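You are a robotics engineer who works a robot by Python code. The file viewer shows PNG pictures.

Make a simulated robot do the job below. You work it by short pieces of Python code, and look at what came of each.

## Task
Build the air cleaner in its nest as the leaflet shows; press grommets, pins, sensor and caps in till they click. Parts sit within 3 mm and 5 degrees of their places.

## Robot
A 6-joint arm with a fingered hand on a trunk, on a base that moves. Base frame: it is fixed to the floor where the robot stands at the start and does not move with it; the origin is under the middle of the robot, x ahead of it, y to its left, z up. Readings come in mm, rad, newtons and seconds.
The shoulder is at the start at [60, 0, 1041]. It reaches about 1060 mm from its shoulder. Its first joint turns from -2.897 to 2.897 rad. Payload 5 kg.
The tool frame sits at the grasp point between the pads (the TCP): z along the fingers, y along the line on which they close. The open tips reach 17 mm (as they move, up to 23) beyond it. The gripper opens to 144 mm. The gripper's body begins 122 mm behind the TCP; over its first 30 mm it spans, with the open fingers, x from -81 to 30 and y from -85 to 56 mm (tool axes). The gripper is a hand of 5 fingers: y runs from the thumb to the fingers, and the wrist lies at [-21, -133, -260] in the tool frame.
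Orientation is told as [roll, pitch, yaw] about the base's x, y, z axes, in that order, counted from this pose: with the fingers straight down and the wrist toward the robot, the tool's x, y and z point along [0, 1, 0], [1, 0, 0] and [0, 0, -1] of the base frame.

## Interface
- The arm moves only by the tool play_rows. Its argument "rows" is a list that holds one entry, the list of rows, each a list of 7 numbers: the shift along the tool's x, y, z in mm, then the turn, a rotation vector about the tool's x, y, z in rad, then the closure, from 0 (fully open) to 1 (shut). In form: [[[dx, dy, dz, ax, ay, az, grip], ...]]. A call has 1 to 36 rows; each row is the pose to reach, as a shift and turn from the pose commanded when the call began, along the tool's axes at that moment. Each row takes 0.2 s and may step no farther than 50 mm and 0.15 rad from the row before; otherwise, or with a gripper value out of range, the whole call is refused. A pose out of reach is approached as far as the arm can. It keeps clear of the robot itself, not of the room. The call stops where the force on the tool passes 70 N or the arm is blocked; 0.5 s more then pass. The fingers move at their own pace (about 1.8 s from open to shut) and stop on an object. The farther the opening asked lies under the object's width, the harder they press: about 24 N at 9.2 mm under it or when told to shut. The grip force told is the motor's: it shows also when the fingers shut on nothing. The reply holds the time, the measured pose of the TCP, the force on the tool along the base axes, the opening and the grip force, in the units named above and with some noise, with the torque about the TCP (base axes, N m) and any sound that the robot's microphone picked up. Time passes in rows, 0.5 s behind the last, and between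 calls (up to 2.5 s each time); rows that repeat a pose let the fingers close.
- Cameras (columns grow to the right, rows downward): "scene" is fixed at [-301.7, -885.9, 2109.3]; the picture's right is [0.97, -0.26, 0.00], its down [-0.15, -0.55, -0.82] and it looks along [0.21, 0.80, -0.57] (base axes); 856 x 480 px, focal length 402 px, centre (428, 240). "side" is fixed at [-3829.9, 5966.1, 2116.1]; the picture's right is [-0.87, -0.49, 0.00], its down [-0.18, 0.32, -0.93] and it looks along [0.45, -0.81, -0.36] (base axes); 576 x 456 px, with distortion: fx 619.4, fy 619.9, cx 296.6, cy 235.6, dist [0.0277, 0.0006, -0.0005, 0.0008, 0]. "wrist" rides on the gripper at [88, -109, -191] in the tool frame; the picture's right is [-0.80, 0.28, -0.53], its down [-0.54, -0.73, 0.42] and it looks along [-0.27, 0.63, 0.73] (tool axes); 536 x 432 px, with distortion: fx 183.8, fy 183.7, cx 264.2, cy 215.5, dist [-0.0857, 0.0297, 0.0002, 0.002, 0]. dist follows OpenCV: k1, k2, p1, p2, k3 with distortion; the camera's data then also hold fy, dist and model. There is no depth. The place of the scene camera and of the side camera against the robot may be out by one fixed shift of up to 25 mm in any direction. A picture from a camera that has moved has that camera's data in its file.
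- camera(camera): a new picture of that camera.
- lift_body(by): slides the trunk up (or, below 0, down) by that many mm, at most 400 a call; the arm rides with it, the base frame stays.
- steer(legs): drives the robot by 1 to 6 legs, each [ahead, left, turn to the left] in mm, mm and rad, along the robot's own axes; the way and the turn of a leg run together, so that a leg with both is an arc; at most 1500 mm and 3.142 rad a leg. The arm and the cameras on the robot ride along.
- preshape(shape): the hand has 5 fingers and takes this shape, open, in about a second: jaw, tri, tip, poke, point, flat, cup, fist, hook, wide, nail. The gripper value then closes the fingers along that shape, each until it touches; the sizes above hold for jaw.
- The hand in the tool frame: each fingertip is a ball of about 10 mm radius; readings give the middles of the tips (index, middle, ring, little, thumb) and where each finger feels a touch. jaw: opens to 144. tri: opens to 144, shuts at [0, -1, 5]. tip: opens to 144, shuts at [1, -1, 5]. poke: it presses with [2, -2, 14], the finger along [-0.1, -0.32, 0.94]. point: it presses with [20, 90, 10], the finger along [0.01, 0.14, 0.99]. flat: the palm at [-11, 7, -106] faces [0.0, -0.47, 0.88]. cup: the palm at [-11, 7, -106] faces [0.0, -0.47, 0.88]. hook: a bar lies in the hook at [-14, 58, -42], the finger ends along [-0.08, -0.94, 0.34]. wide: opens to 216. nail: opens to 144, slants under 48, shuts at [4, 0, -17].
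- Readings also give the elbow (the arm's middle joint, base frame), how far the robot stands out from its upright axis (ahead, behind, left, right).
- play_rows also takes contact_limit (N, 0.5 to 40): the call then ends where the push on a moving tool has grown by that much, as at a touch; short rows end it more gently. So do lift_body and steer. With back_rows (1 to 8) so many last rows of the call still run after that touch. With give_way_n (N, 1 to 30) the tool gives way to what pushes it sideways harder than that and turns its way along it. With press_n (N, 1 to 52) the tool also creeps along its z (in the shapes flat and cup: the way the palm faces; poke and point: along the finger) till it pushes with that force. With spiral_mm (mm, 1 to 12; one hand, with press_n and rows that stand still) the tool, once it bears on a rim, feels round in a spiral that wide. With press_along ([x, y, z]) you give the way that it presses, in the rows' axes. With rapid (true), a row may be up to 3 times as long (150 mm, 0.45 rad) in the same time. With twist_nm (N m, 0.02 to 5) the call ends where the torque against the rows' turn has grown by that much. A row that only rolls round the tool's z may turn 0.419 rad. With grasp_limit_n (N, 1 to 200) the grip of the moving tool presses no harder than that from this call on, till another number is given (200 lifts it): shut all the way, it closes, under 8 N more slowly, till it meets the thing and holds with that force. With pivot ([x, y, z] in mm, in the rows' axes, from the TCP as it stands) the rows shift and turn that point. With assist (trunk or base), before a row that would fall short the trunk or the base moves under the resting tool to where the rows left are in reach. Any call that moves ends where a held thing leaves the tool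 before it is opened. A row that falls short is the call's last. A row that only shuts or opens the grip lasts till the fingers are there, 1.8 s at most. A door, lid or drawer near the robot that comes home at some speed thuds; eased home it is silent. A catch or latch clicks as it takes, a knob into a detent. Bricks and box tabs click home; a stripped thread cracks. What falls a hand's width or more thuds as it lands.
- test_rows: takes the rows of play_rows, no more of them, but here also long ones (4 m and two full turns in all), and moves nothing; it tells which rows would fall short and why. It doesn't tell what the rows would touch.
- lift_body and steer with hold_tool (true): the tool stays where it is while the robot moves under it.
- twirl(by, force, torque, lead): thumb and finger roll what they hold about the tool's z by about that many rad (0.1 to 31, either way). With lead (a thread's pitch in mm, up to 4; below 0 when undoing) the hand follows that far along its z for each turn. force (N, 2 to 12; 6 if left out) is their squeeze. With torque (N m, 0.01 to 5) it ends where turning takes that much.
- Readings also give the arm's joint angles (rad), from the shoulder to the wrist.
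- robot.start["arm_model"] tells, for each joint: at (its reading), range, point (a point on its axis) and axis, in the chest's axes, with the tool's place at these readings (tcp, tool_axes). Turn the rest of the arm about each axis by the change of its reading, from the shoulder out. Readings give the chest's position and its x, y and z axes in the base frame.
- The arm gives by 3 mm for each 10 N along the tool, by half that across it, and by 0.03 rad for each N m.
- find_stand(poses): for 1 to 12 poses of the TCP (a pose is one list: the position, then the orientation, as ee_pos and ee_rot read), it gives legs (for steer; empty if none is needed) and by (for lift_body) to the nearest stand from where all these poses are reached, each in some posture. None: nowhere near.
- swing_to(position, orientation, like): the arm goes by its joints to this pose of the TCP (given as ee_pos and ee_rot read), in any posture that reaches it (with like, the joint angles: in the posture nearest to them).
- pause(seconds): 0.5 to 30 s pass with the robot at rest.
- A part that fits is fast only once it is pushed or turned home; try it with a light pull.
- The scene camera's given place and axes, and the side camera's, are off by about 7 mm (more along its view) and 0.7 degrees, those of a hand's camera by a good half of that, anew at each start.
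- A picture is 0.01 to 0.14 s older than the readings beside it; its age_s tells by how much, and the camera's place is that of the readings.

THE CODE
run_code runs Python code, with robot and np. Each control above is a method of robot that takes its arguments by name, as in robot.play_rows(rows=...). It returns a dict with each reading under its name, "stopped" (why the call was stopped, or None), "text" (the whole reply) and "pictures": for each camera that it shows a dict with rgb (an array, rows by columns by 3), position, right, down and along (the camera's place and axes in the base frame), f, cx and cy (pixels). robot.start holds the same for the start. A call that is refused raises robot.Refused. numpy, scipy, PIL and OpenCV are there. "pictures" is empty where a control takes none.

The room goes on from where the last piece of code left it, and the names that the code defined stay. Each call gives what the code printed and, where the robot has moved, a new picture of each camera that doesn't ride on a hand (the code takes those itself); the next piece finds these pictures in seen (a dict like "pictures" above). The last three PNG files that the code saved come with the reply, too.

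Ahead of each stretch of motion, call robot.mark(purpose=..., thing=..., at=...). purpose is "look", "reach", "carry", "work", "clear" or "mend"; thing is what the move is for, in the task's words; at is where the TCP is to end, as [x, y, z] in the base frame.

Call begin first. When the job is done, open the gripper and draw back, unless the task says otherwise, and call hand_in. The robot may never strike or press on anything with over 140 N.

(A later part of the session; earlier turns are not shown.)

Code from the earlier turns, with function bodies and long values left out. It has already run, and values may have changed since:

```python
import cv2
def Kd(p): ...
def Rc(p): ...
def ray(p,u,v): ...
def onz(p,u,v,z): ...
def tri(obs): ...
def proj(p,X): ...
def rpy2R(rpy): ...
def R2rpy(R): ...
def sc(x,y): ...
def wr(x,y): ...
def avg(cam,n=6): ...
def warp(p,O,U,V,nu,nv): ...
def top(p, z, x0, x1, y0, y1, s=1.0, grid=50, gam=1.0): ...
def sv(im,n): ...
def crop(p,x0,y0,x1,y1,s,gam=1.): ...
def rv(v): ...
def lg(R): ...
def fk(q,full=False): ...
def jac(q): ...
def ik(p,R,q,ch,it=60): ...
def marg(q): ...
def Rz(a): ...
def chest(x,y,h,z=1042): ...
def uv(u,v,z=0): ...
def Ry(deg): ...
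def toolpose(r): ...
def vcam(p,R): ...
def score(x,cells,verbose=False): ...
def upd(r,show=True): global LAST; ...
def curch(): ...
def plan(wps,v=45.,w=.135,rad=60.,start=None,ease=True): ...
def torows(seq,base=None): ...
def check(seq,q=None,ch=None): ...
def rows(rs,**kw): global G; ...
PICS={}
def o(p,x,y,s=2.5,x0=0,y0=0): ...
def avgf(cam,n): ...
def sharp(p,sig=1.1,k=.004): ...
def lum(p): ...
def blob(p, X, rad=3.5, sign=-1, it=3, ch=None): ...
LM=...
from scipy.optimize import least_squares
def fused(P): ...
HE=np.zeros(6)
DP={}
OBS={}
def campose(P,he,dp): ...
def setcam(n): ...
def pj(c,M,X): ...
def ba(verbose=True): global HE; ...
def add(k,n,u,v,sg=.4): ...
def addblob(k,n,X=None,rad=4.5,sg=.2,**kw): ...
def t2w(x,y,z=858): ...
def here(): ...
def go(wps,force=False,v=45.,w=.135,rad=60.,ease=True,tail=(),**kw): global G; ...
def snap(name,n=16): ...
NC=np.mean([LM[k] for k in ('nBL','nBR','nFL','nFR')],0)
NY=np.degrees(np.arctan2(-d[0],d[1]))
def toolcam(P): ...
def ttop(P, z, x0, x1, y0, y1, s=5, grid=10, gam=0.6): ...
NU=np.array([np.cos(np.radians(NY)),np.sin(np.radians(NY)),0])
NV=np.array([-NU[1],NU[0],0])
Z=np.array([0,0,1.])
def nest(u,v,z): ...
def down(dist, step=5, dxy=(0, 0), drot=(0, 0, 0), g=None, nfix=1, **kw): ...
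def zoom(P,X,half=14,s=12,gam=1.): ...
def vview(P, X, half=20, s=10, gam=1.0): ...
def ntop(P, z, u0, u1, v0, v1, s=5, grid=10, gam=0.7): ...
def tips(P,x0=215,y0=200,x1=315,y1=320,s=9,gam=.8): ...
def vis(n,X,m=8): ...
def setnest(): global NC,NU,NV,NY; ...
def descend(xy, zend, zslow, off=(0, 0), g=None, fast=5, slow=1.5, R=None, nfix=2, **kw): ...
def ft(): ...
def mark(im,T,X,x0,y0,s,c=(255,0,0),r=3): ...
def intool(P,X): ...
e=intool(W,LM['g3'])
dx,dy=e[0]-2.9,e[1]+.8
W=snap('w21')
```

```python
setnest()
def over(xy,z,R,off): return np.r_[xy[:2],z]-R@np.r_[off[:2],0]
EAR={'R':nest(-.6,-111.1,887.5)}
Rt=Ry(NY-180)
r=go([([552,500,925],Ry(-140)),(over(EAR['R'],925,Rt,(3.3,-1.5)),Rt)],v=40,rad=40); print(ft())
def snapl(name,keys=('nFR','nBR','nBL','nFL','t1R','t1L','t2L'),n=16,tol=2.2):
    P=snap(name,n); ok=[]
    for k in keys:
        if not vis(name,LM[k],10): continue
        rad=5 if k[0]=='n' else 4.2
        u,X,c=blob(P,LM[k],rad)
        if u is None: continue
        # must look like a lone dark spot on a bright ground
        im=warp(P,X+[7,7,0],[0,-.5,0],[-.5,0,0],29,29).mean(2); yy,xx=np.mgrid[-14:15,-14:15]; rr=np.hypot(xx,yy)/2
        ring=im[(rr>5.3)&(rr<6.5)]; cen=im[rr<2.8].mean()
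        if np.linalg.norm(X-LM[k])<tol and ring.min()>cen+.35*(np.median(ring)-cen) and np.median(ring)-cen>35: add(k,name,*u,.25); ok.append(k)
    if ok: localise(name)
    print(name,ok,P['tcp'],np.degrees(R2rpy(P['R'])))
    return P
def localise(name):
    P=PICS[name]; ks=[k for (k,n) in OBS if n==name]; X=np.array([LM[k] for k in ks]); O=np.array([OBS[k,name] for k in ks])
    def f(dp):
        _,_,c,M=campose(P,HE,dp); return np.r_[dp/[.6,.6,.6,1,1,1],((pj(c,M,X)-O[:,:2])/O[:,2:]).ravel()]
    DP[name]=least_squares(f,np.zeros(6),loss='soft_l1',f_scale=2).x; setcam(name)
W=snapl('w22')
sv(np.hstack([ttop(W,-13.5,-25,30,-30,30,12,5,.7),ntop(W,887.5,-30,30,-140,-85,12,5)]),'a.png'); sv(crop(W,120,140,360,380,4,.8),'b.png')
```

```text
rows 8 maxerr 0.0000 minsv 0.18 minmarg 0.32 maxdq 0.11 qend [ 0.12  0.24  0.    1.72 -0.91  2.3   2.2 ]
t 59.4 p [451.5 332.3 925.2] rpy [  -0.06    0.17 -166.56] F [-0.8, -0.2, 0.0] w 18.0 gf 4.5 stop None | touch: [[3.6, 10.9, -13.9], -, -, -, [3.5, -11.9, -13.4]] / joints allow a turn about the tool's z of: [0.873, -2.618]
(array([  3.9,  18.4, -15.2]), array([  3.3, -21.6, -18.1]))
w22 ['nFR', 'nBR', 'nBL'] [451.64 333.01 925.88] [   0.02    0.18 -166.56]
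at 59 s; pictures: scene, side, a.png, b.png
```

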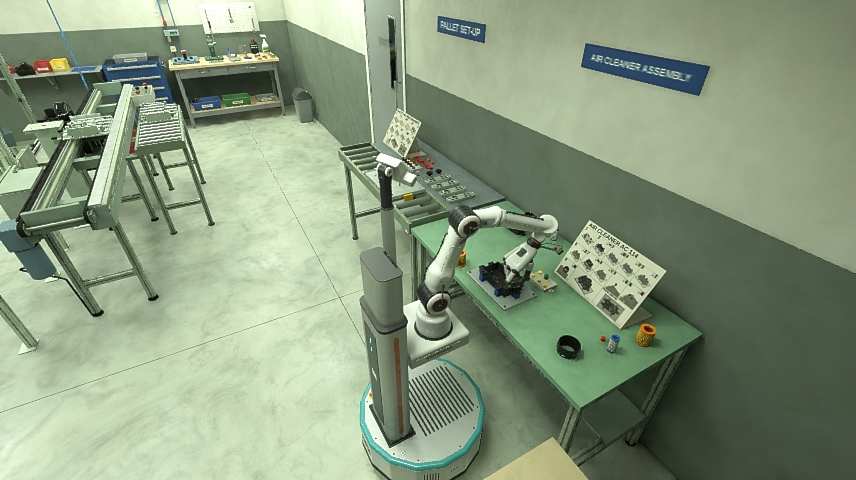

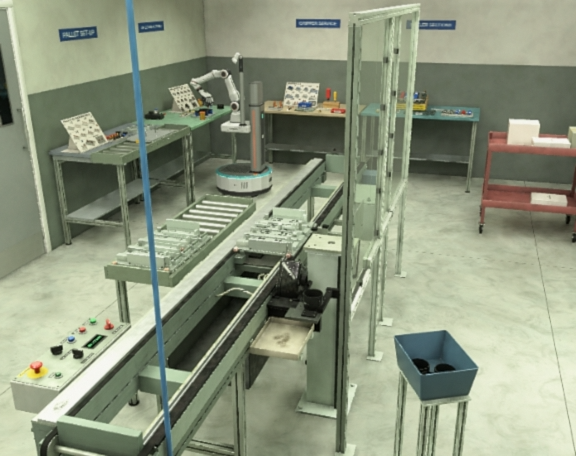

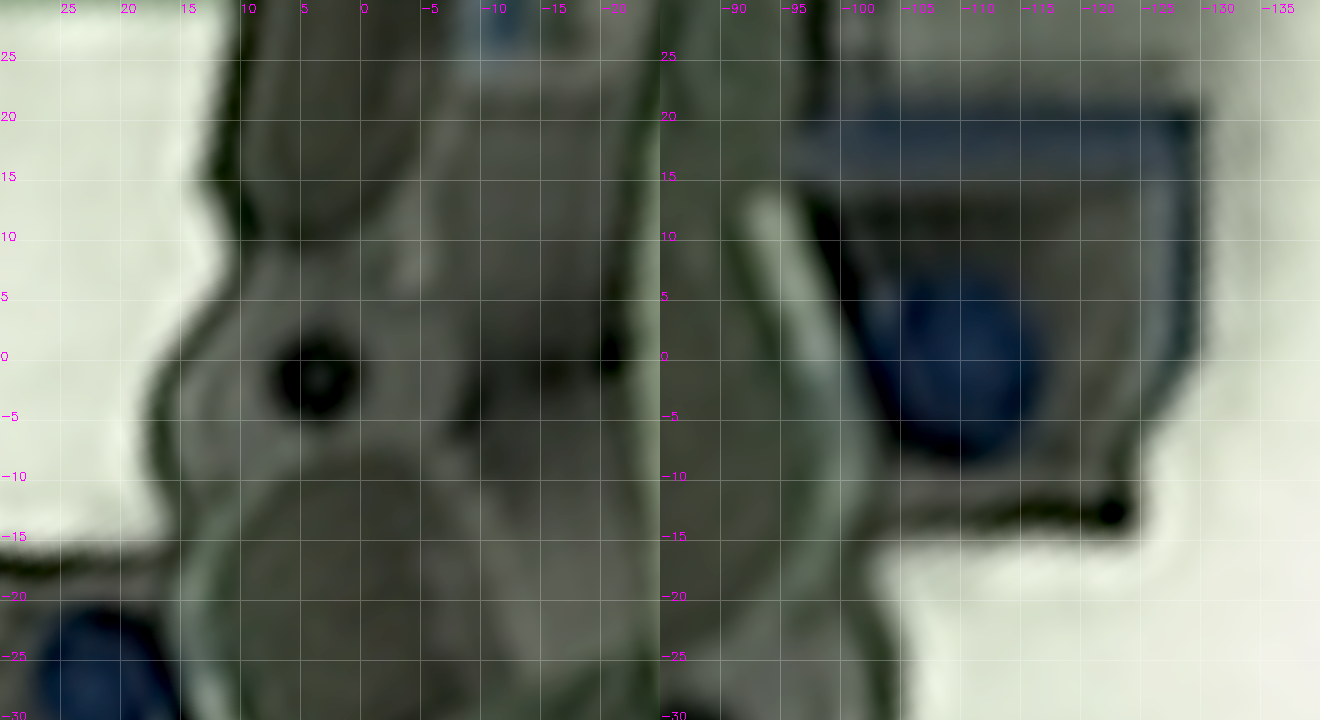

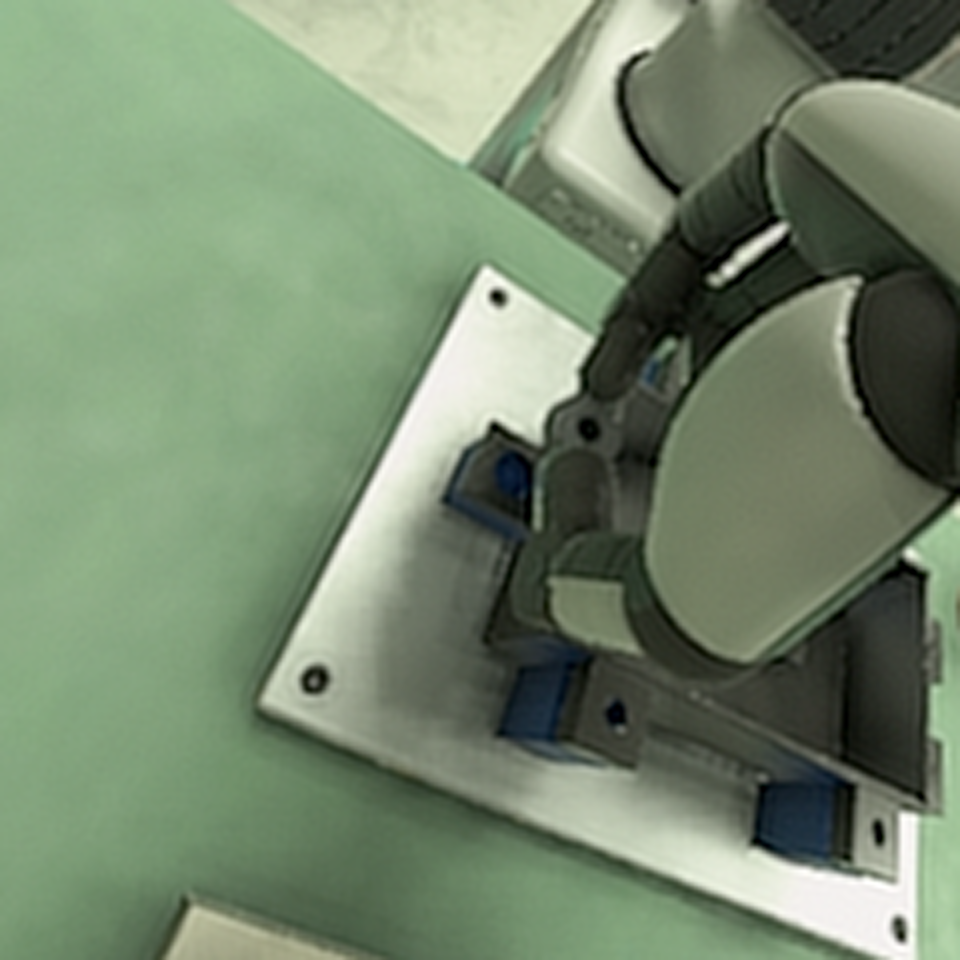

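```python
robot.mark(purpose='work',thing='grommet',at=nest(0,-107,880).tolist())
EAR['R']=nest(-.5,-110.3,887.5)
r=descend(EAR['R'],877,891,off=(3.3,-1.4),contact_limit=3); print(ft())
W=snapl('w23'); print('part-hole',(W['tcp']+W['R']@[3.3,-1.4,-13.5]-EAR['R'])@np.array([NU,NV,Z]).T)
sv(np.hstack([ttop(W,-13.5,-25,30,-30,30,12,5,.7),ntop(W,887.5,-30,30,-140,-85,12,5)]),'a.png')
```

```text
corr [0.19 0.68] rows 17
t 61.6 p [451.7 333.1 892.4] rpy [  -0.06    0.17 -166.56] F [0.5, 0.8, 0.5] w 17.9 gf 5.3 stop stopped in row 9: the force on the tool changed by as much as was asked; the commanded pose now lies on the row's line, as far along as the tool got | touch: [[3.3, 9.3, -16.1], -, -, -, [2.6, -13.1, -14.1]] / joints allow a turn about the tool's z of: [0.873, -2.618] / stopped in row 9: the force on the tool changed by as much as was asked; the commanded pose now lies on the row's line, as far along as the tool got
(array([  3.9,  18.4, -15.2]), array([  4.4, -20.7, -18.5]))
w23 ['nFR', 'nBR', 'nBL'] [451.67 333.95 891.43] [  -0.01    0.19 -166.54]
part-hole [-0.14  0.28 17.43]
at 62 s; pictures: scene, side, a.png
```

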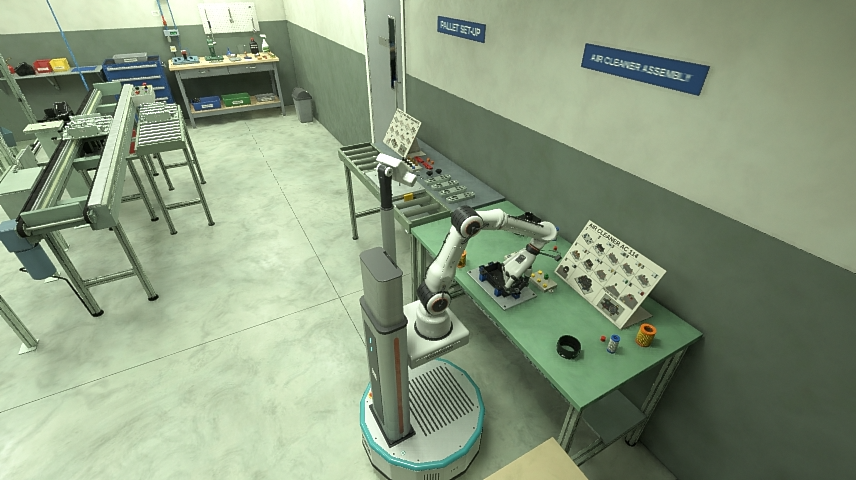

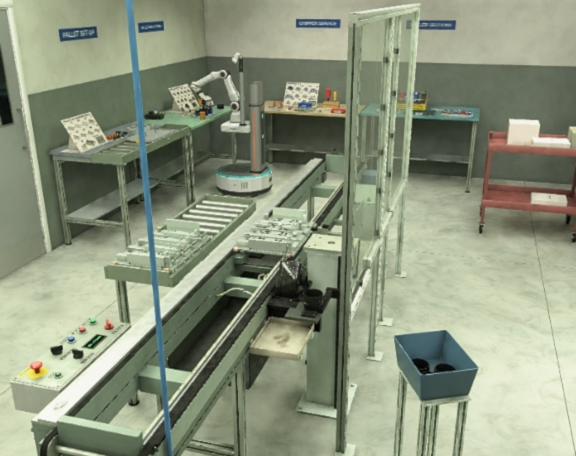

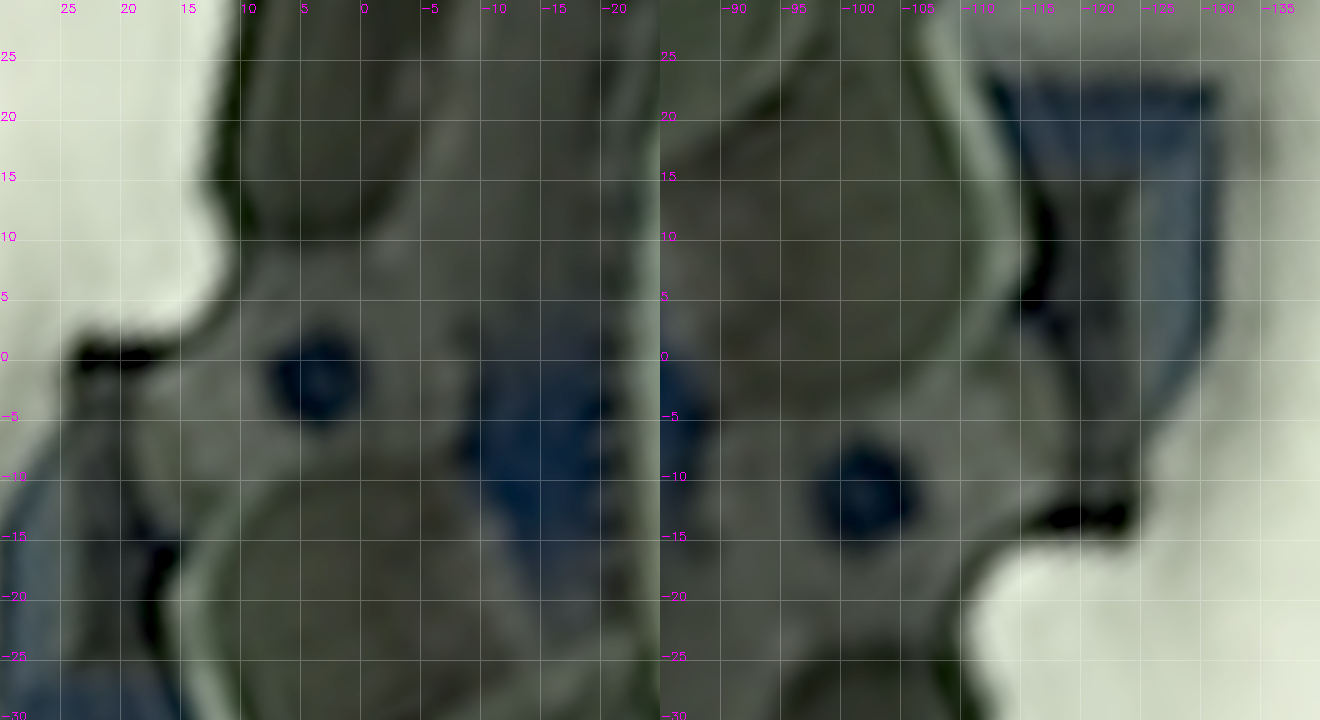

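```python
r=rows([[0,0,0,0,0,0,1]]*3,press_n=12,spiral_mm=2,grasp_limit_n=14); print(ft()); print(r['ft_torque'])
W=snapl('w24'); print('part-hole',(W['tcp']+W['R']@[3.3,-1.4,-13.5]-EAR['R'])@np.array([NU,NV,Z]).T)
sv(np.hstack([ttop(W,-13.5,-25,30,-30,30,12,5,.7),ntop(W,887.5,-30,30,-140,-85,12,5)]),'a.png')
```

```text
t 78.7 p [451.9 335.1 889.4] rpy [   0.06    0.29 -166.56] F [-1.1, 0.0, 5.1] w 14.6 gf 14.0 stop None | mean force: [0.78, -0.16, 5.89] / touch: [[4.0, 8.7, -14.0], -, -, -, [1.7, -12.5, -8.9]] / joints allow a turn about the tool's z of: [0.873, -2.618] / the tool went since the first touch: [0.8, 0.7, -1.5]
(array([  4.2,  16. , -16. ]), array([  4.4, -19.4, -19. ]))
[-0.03, -0.01, 0.01]
w24 ['nFR', 'nBR', 'nBL'] [451.92 334.65 889.15] [   0.09    0.3  -166.6 ]
part-hole [ 0.23  0.94 15.16]
at 79 s; pictures: scene, side, a.png
```

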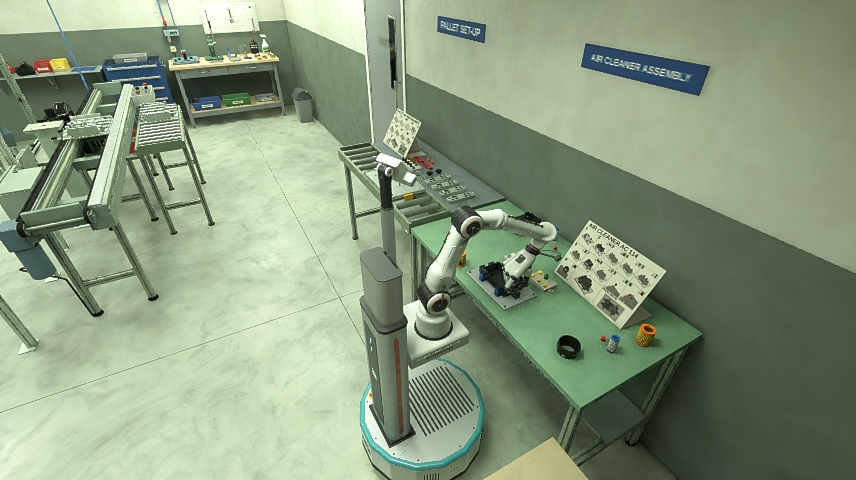

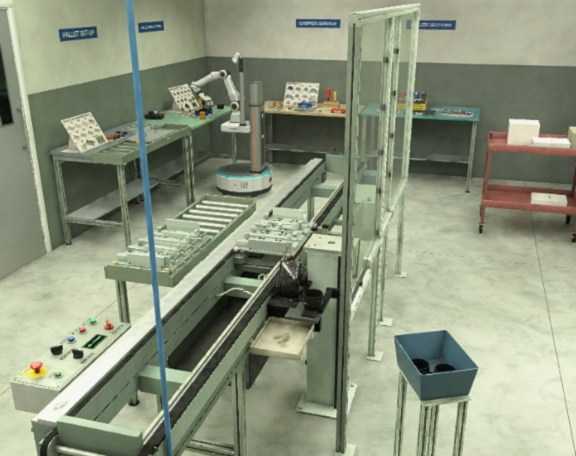

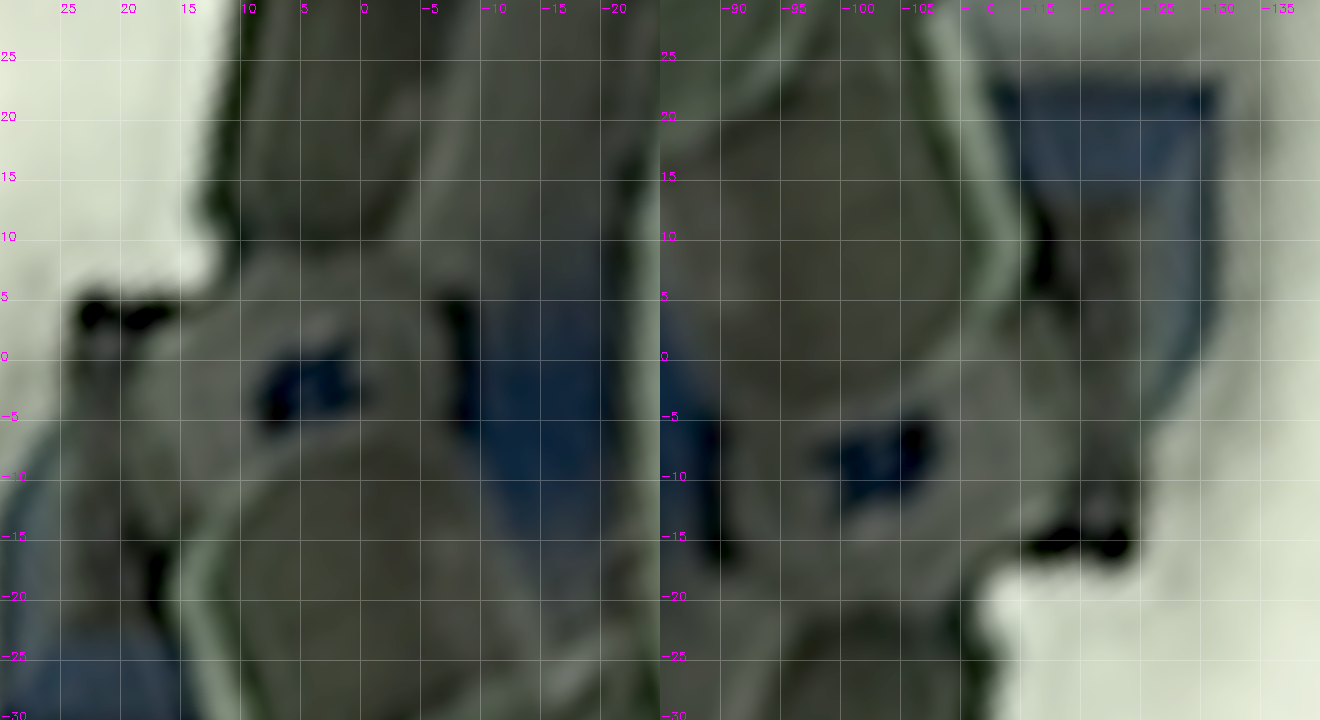

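```python
W=snapl('w24',n=80); Ws=sharp(W,1.1,.002)
sv(np.hstack([vview(Ws,EAR['R']+[0,0,7],32,11,.55),vview(PICS['w23'],EAR['R']+[0,0,7],32,11,.55)]),'a.png')
sv(np.hstack([ntop(PICS[n],887.5,-25,25,-135,-90,10,5,.6) for n in ('w13','w14','w22')]),'b.png')
sv(np.hstack([ntop(PICS[n],910,35,90,-90,90,4.2,5,.6) for n in ('w22','w24')]),'c.png')
```

```text
w24 ['nFR', 'nBR', 'nBL'] [451.91 334.66 889.14] [   0.09    0.3  -166.6 ]
at 79 s; pictures: a.png, b.png, c.png
```

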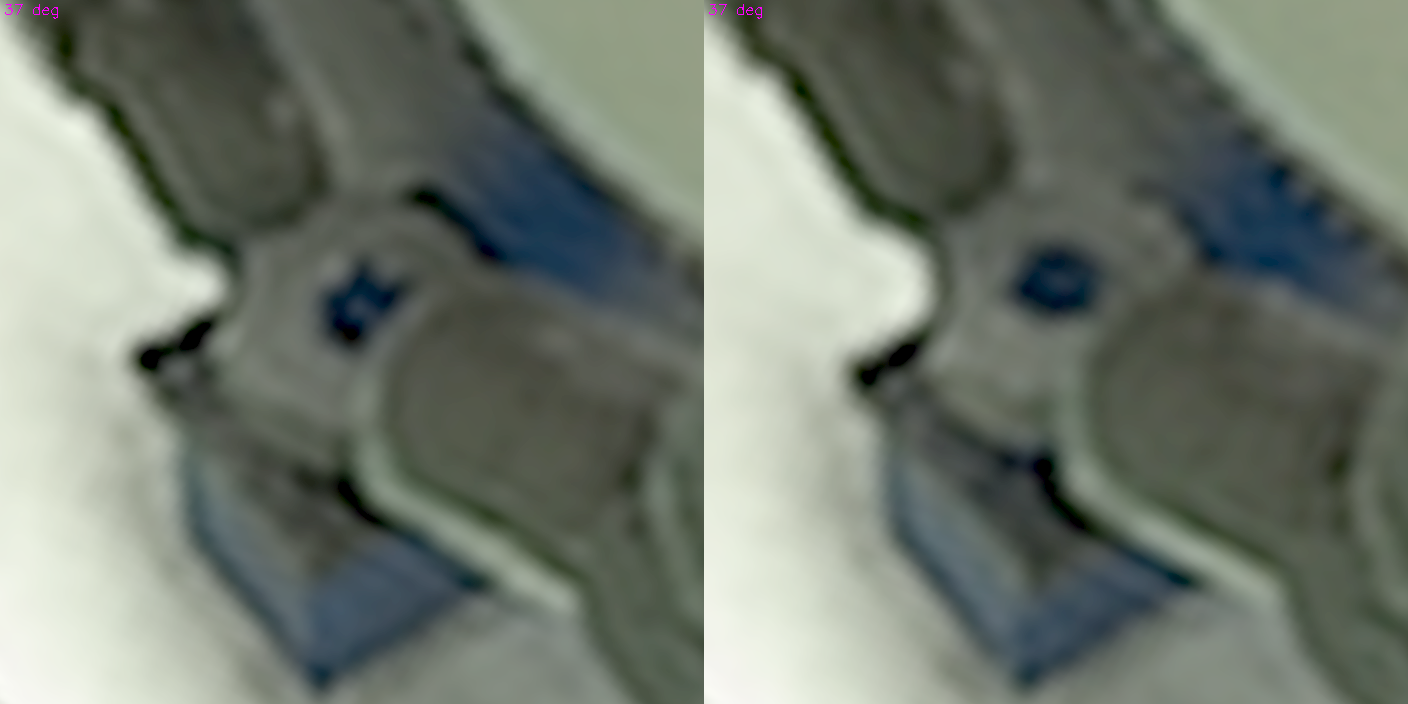

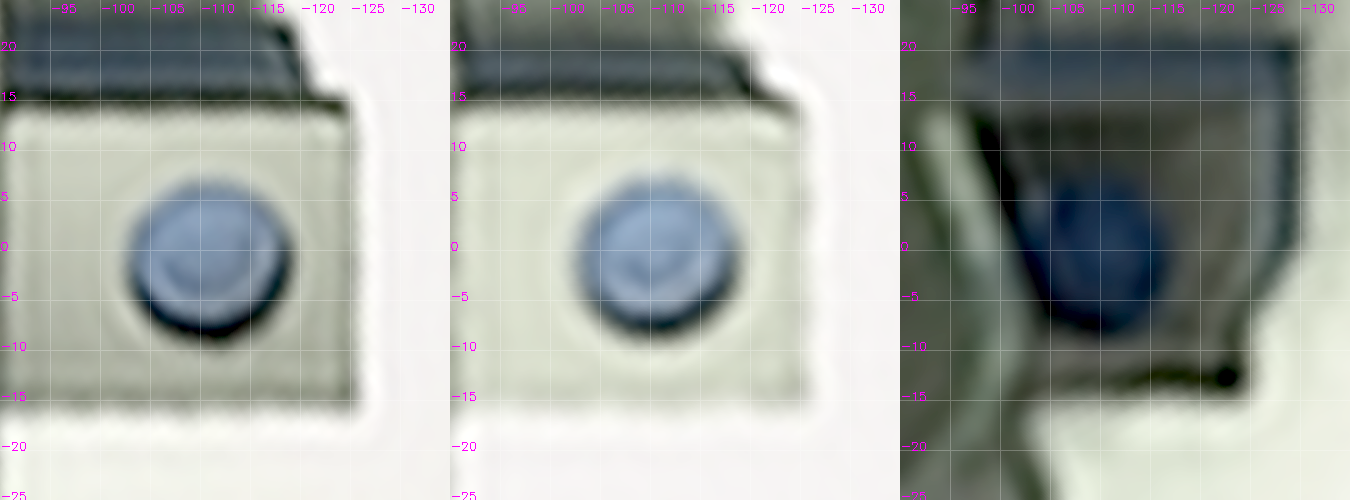

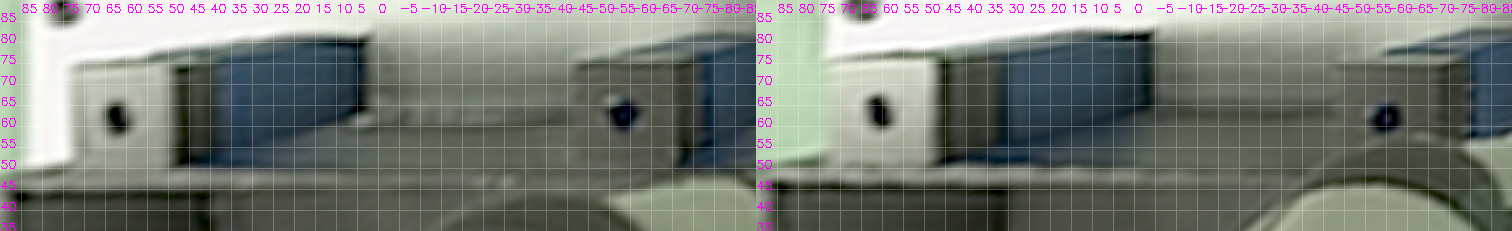

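```python
r=rows([[0,0,0,0,0,0,1]]*6,press_n=16,grasp_limit_n=16); print(ft()); print(r['ft_torque'])
W=snapl('w25',n=30); print('part-hole',(W['tcp']+W['R']@[3.3,-1.4,-13.5]-EAR['R'])@np.array([NU,NV,Z]).T)
sv(np.hstack([vview(W,EAR['R']+[0,0,7],32,11,.55),vview(PICS['w24'],EAR['R']+[0,0,7],32,11,.55)]),'a.png')
```

```text
t 80.1 p [453.2 334.2 886.9] rpy [   0.17    0.52 -166.67] F [0.6, 0.1, 18.6] w 16.6 gf 16.1 stop None | mean force: [0.14, 0.36, 13.23] / touch: [[3.8, 9.6, -15.1], -, -, -, [2.2, -13.5, -9.8]] / joints allow a turn about the tool's z of: [0.873, -2.618]
(array([  3.5,  15.5, -17.3]), array([  4.4, -19.4, -19. ]))
[-0.02, -0.08, 0.01]
w25 ['nFR', 'nBR'] [452.18 334.52 887.5 ] [   0.17    0.53 -166.67]
part-hole [ 0.4   0.76 13.52]
at 80 s; pictures: scene, side, a.png
```

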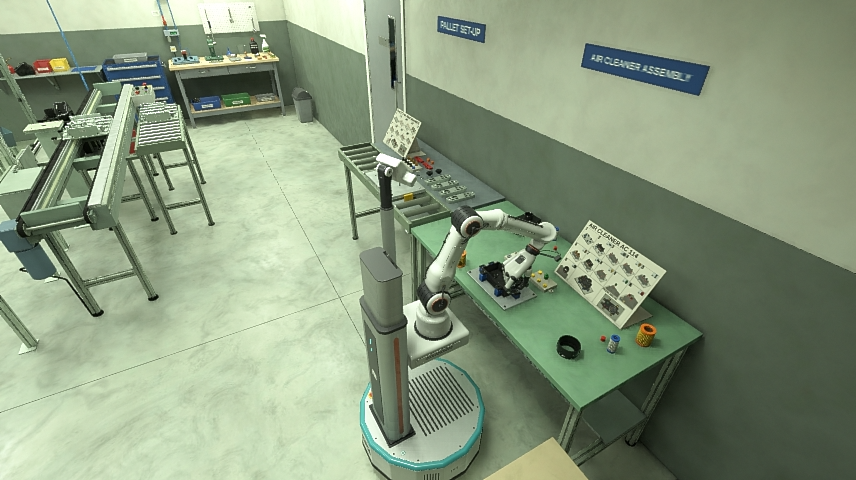

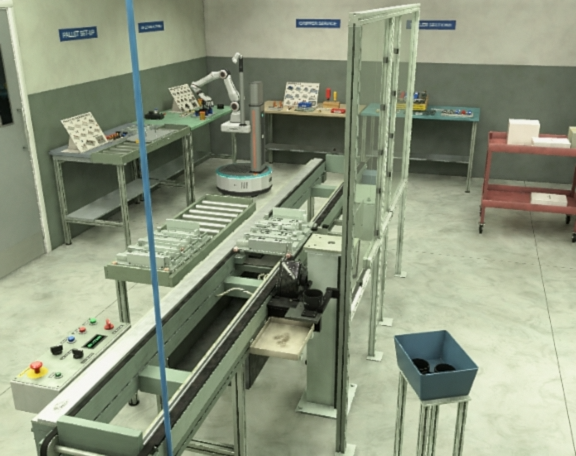

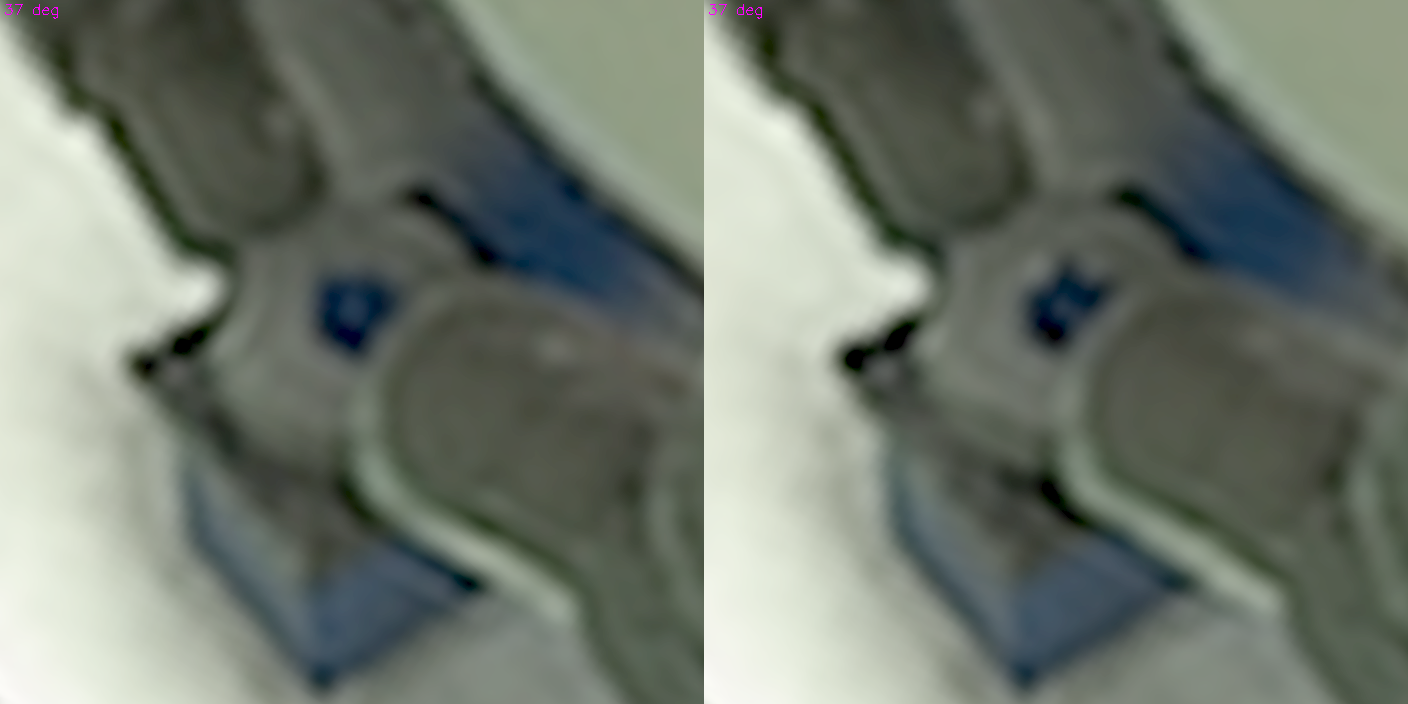

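```python
robot.mark(purpose='mend',thing='grommet',at=(W['tcp']+[0,0,14]).tolist())
r=rows([[0,0,-3,0,0,0,1],[0,0,-5.5,0,0,0,1],[0,0,-5.5,0,0,0,.76],[0,0,-12,0,0,0,.76],[0,0,-20,0,0,0,.76]]); print(ft())
W=snapl('w26',n=40)
sv(np.hstack([vview(W,EAR['R']+[0,0,7],32,11,.55),ntop(W,889,-32,32,-142,-78,11,5,.55)]),'a.png')
```

```text
t 82.5 p [453.3 334.6 903.3] rpy [   0.      0.34 -166.62] F [-0.1, -0.1, -0.1] w 35.2 gf 0.0 stop None | joints allow a turn about the tool's z of: [0.873, -2.618]
(array([  3.1,  28.1, -16.3]), array([  3. , -29.4, -16.4]))
w26 ['nFR', 'nBR', 'nBL'] [452.36 335.28 902.4 ] [   0.01    0.3  -166.56]
at 82 s; pictures: scene, side, a.png
```

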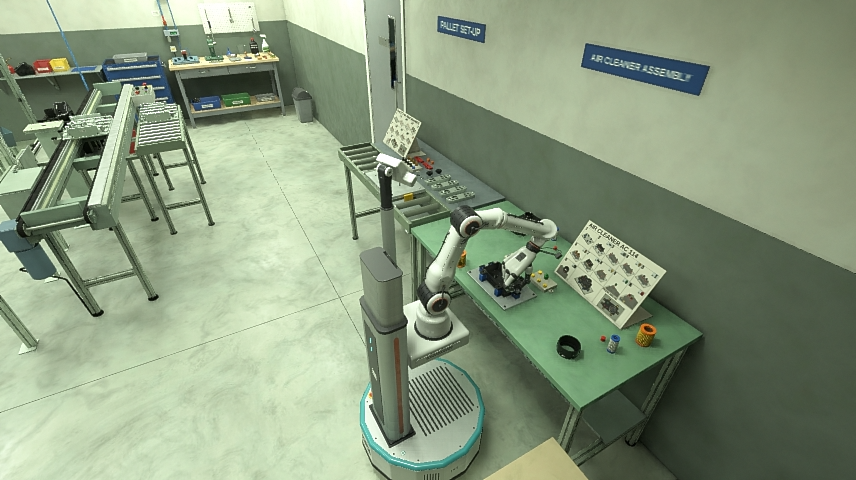

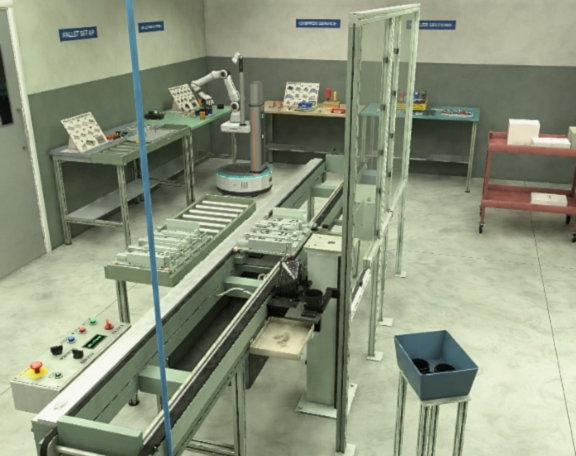

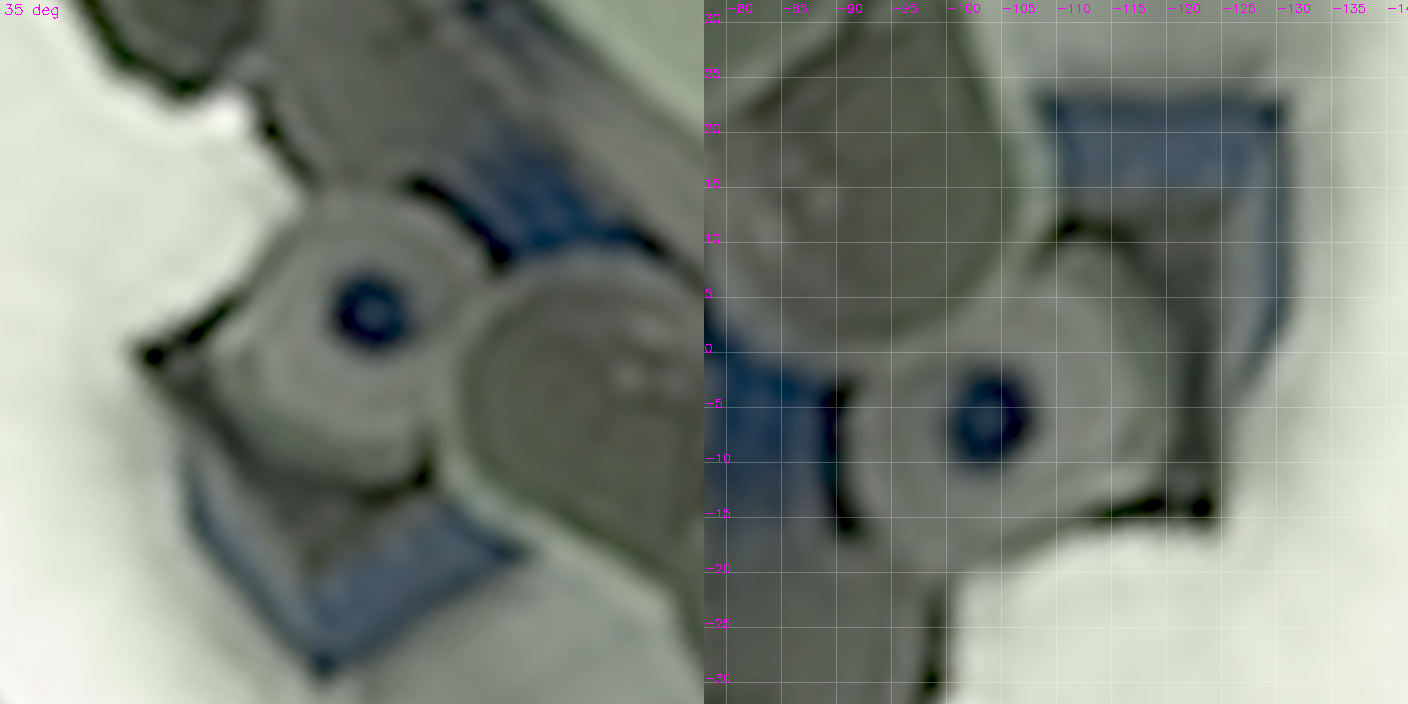

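```python
def circ(c,n,r,N=60):
    n=np.array(n,float)/np.linalg.norm(n); a=np.cross(n,[1,0,0.] if abs(n[0])<.9 else [0,1,0.]); a/=np.linalg.norm(a); b=np.cross(n,a); t=np.linspace(0,2*np.pi,N)[:,None]
    return np.array(c)+r*(np.cos(t)*a+np.sin(t)*b)
def vdraw(im,P,X,half,s,pts,col):
    X=np.array(X,float); d=X-P['position']; D=np.linalg.norm(d); d/=D; rt=np.cross(d,Z); rt/=np.linalg.norm(rt); dn=np.cross(d,rt)
    q=pts-P['position']; q=q*(D/(q@d))[:,None]; uv_=np.c_[q@rt+half,q@dn+half]*s
    for a in uv_: cv2.circle(im,(int(a[0]),int(a[1])),1,col,-1)
W=snapl('w26',n=80); Ws=sharp(W,1.1,.002); X0=EAR['R']+[0,0,7]
ims=[]
for tu,tv,h in [(0,0,12),(20,0,11),(18,8,11)]:
    c=onz(W,*proj(W,nest(-6,-104,889))[0],889+h); n=Z+np.tan(np.radians(tu))*NU+np.tan(np.radians(tv))*NV; n/=np.linalg.norm(n)
    im=vview(Ws,X0,22,11,.55)
    vdraw(im,W,X0,22,11,circ(c,n,12),(255,0,0)); vdraw(im,W,X0,22,11,circ(c-7*n,n,12),(255,255,0)); vdraw(im,W,X0,22,11,circ(c-15*n,n,7.5),(0,255,255)); vdraw(im,W,X0,22,11,circ(nest(-1.3,-110.3,889),Z,8.1),(255,0,255))
    ims.append(im)
raw=vview(Ws,X0,22,11,1.).astype(float); raw=np.clip((raw-15)*3,0,255).astype(np.uint8)
sv(np.vstack([np.hstack(ims[:2]),np.hstack([ims[2],raw])]),'a.png')
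```

```text
w26 ['nFR', 'nBR', 'nBL'] [452.36 335.27 902.41] [   0.01    0.3  -166.56]
at 82 s; pictures: a.png
```

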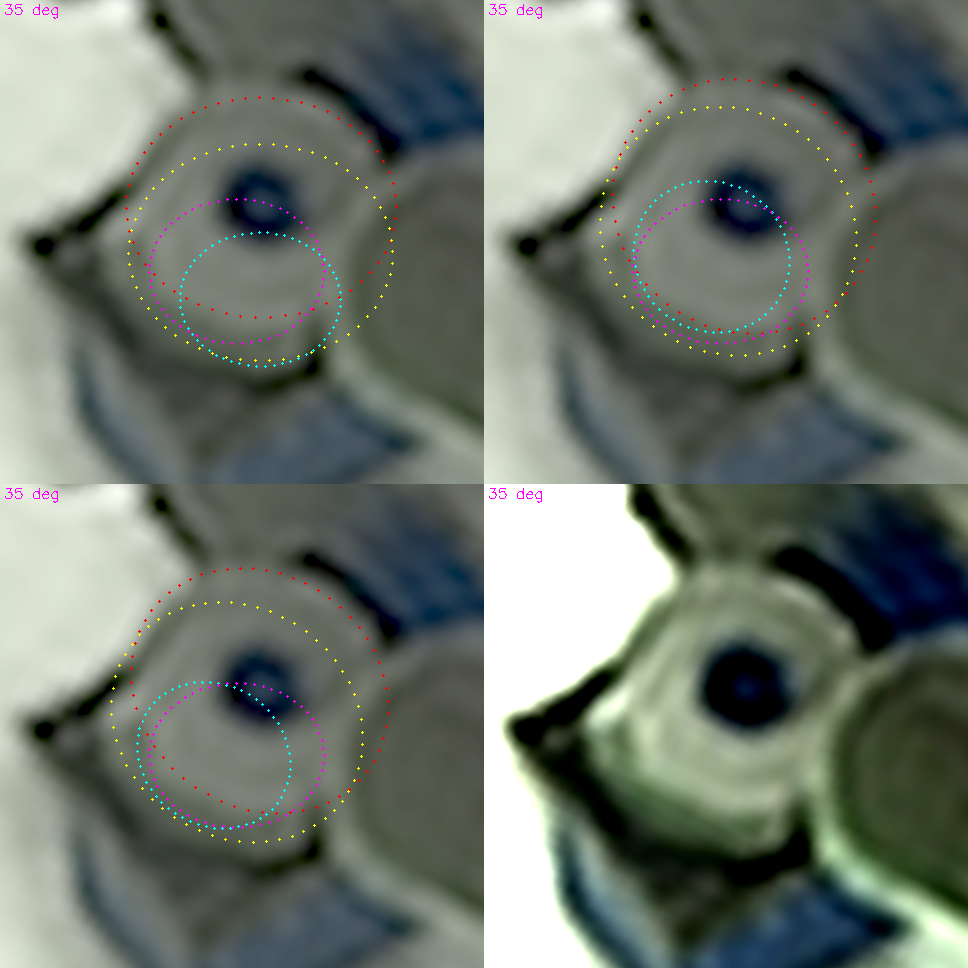

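```python
def nrel(P): return np.array([(P['tcp']-NC)@NU,(P['tcp']-NC)@NV,P['tcp'][2]])
def nrows(ds,**kw):
    # rows given as (du,dv,dz,grip) in the nest's axes
    R=here()[1]
    return rows([[*(R.T@(d[0]*NU+d[1]*NV+d[2]*Z)),0,0,0,d[3]] for d in ds],**kw)
print(nrel(W))
robot.mark(purpose='mend',thing='grommet',at=nest(13,-106,893).tolist())
r=nrows([(3,-.3,-5,.76),(6,-.5,-9,.76),(8,-.5,-9.5,.76),(10,-.5,-9.5,.76),(11.5,-.5,-9.7,.76),(13,-.5,-10,.76),(14.3,-.5,-10.3,.76)],contact_limit=2.5); print(ft())
W=snapl('w27',n=50); print(nrel(W))
sv(np.hstack([vview(W,EAR['R']+[0,0,7],32,11,.55),ntop(W,889,-32,32,-142,-78,11,5,.55)]),'a.png')
```

```text
[  -1.05 -105.59  902.41]
t 84.3 p [465.6 336.5 891.7] rpy [   0.      0.23 -166.62] F [-2.2, -0.9, 1.1] w 35.7 gf 0.0 stop None | touch: [[3.2, 21.5, -12.4], -, -, -, -] / joints allow a turn about the tool's z of: [0.873, -2.618]
(array([  3.7,  28.2, -16.5]), array([  3. , -29.4, -16.4]))
w27 ['nFR', 'nBR', 'nBL'] [465.29 336.79 891.46] [  -0.02    0.16 -166.59]
[  11.89 -107.02  891.46]
at 84 s; pictures: scene, side, a.png
```

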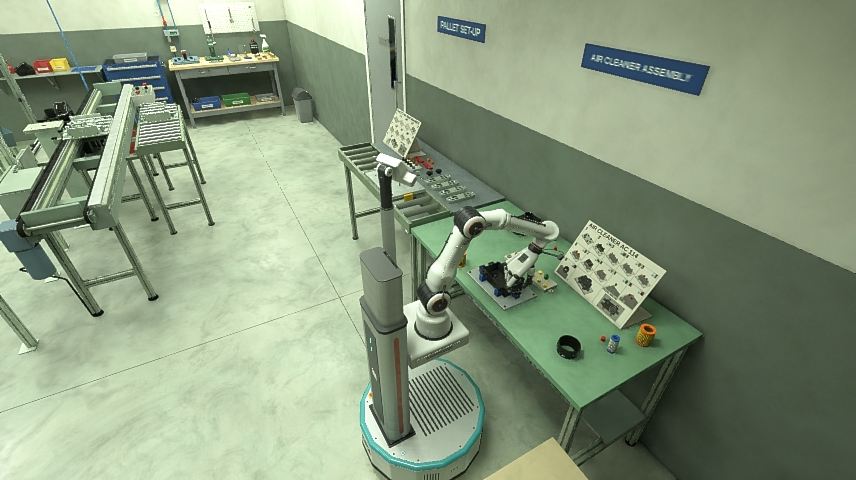

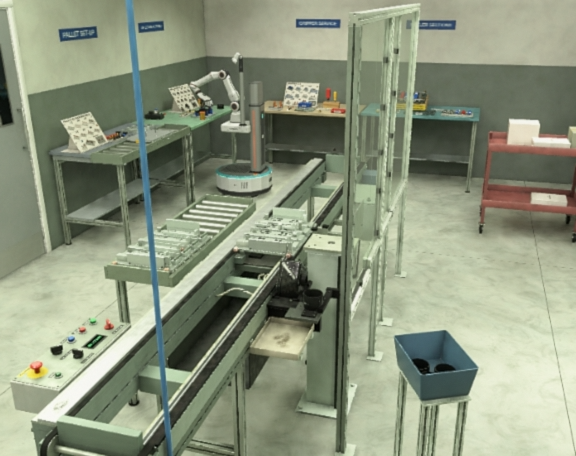

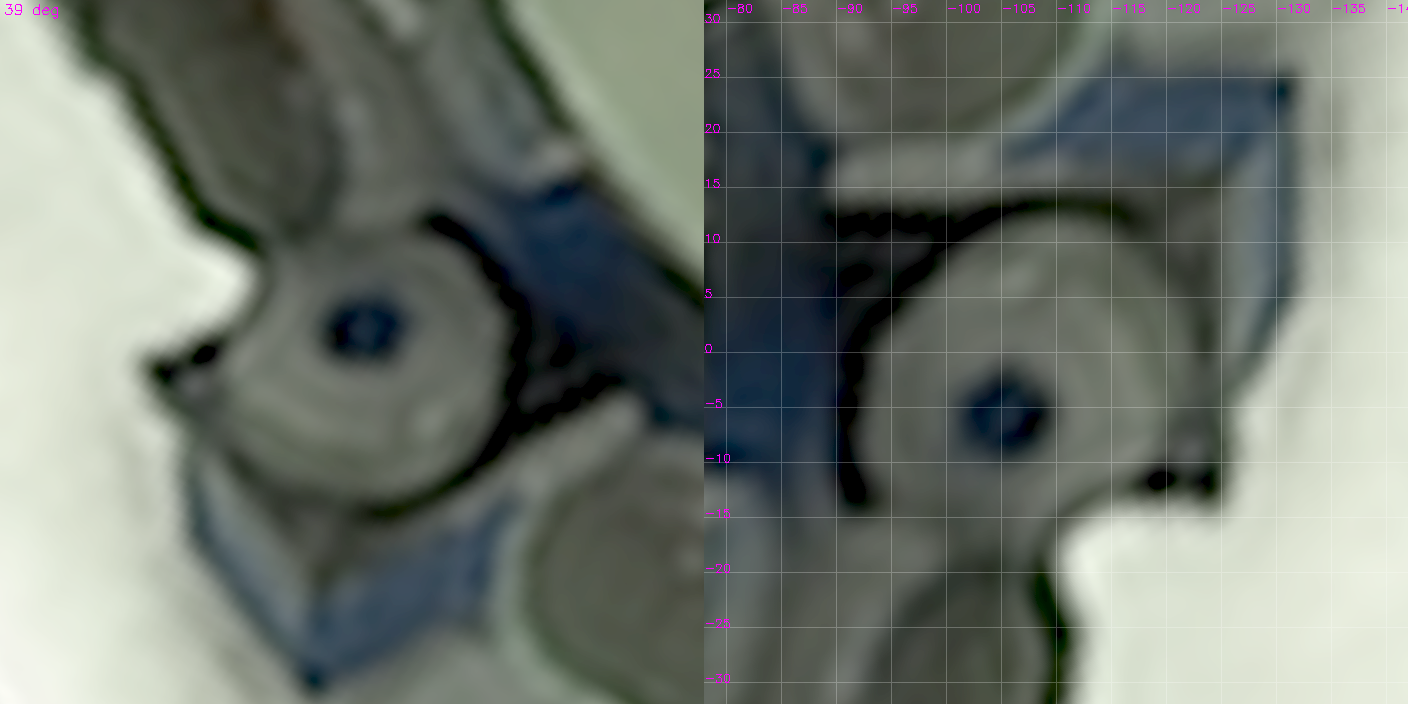

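```python
W=snapl('w27',n=120); Ws=sharp(W,1.1,.002); X0=EAR['R']+[0,0,7]
def enh(im,lo=15,k=3.): return np.ascontiguousarray(np.clip((im.astype(float)-lo)*k,0,255).astype(np.uint8))
ims=[]
for tu,tv,h in [(0,0,11),(10,10,12),(0,12,12)]:
    c=onz(W,*proj(W,nest(-5.8,-105.3,889))[0],889+h); n=Z+np.tan(np.radians(tu))*NU+np.tan(np.radians(tv))*NV; n/=np.linalg.norm(n)
    im=enh(vview(Ws,X0,22,11))
    vdraw(im,W,X0,22,11,circ(c,n,12),(255,0,0)); vdraw(im,W,X0,22,11,circ(c-7*n,n,12),(255,255,0)); vdraw(im,W,X0,22,11,circ(c-15*n,n,7.5),(0,255,255)); vdraw(im,W,X0,22,11,circ(nest(.7,-110.3,889),Z,8.1),(255,0,255))
    ims.append(im)
Wn=dict(W); Wn['rgb']=W['f32'].round().astype(np.uint8)
sv(np.vstack([np.hstack(ims),np.hstack([enh(vview(Ws,X0,22,11)),enh(vview(Wn,X0,22,11)),enh(vview(PICS['w17'],LM['g3']-[0,0,4],22,11),15,1.8)])]),'a.png')
```

```text
w27 ['nFR', 'nBR', 'nBL'] [465.29 336.79 891.45] [  -0.02    0.16 -166.59]
at 84 s; pictures: a.png
```

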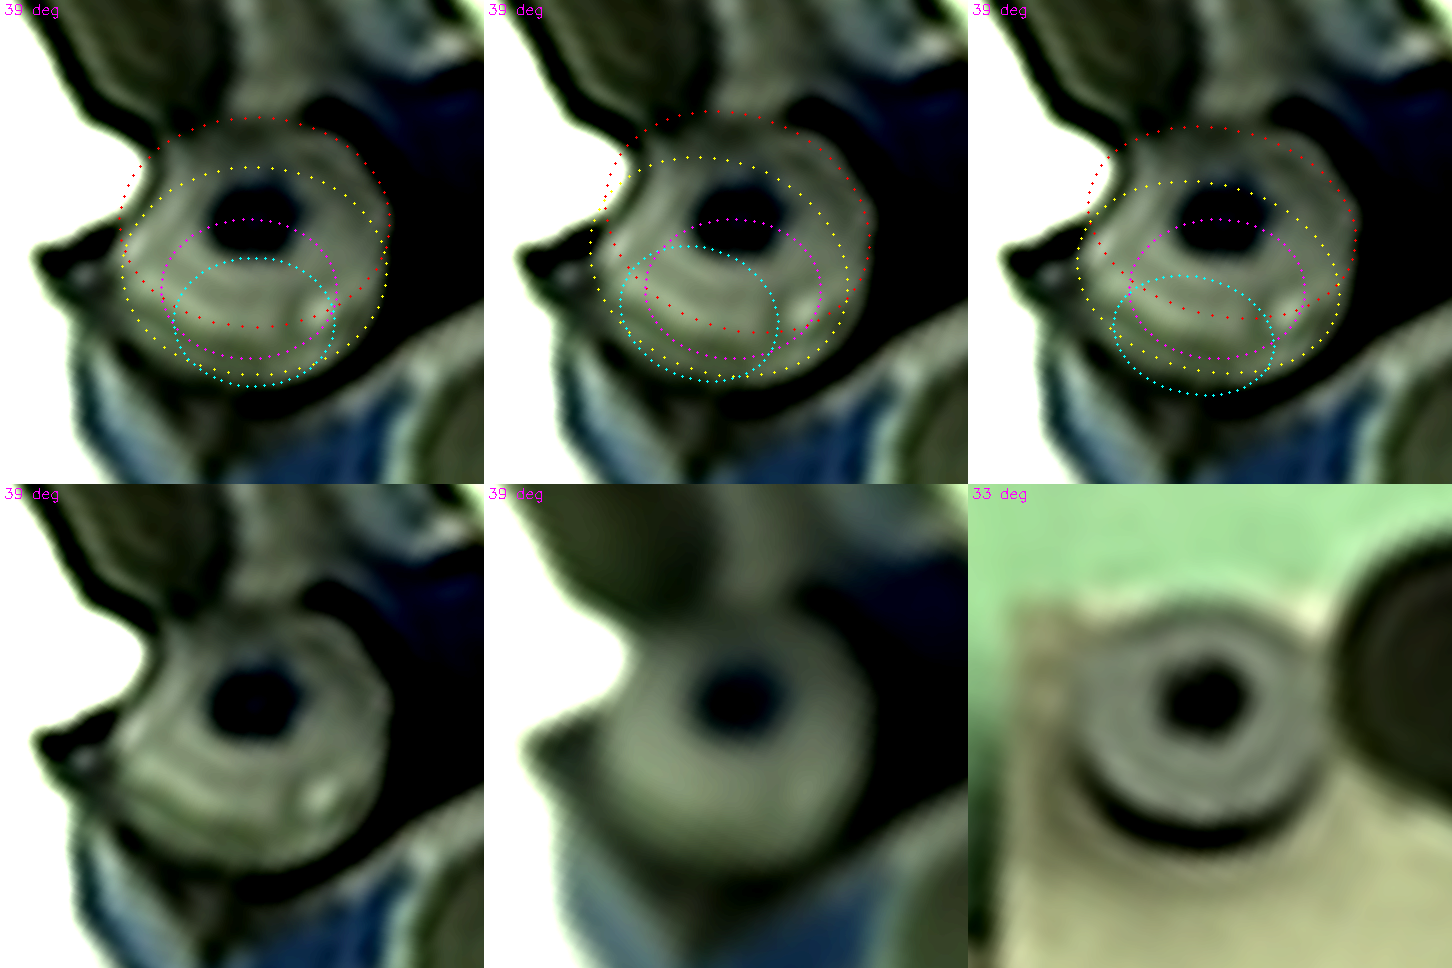

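```python
robot.mark(purpose='work',thing='grommet',at=nest(0,-107,892).tolist())
r=nrows([(-2,0,6,.76),(-4,0,13,.78),(-9,0,15,.9),(-12.3,0,15,1),(-12.3,0,14,1)],grasp_limit_n=12); print(ft())
W=snapl('w28',n=30); print(nrel(W))
sv(np.hstack([vview(W,EAR['R']+[0,0,7],32,11,.55),ntop(W,889,-32,32,-142,-78,11,5,.55)]),'a.png')
```

```text
t 85.9 p [453.4 333.5 905.9] rpy [   0.      0.23 -166.62] F [-0.1, -0.5, 0.3] w 12.8 gf 0.1 stop None | joints allow a turn about the tool's z of: [0.873, -2.618]
(array([  3.3,  14.5, -14.5]), array([  2. , -18.9, -17.2]))
w28 ['nFR', 'nBR', 'nBL'] [452.94 333.84 905.53] [  -0.03    0.21 -166.61]
[  -0.81 -107.12  905.53]
at 86 s; pictures: scene, side, a.png
```

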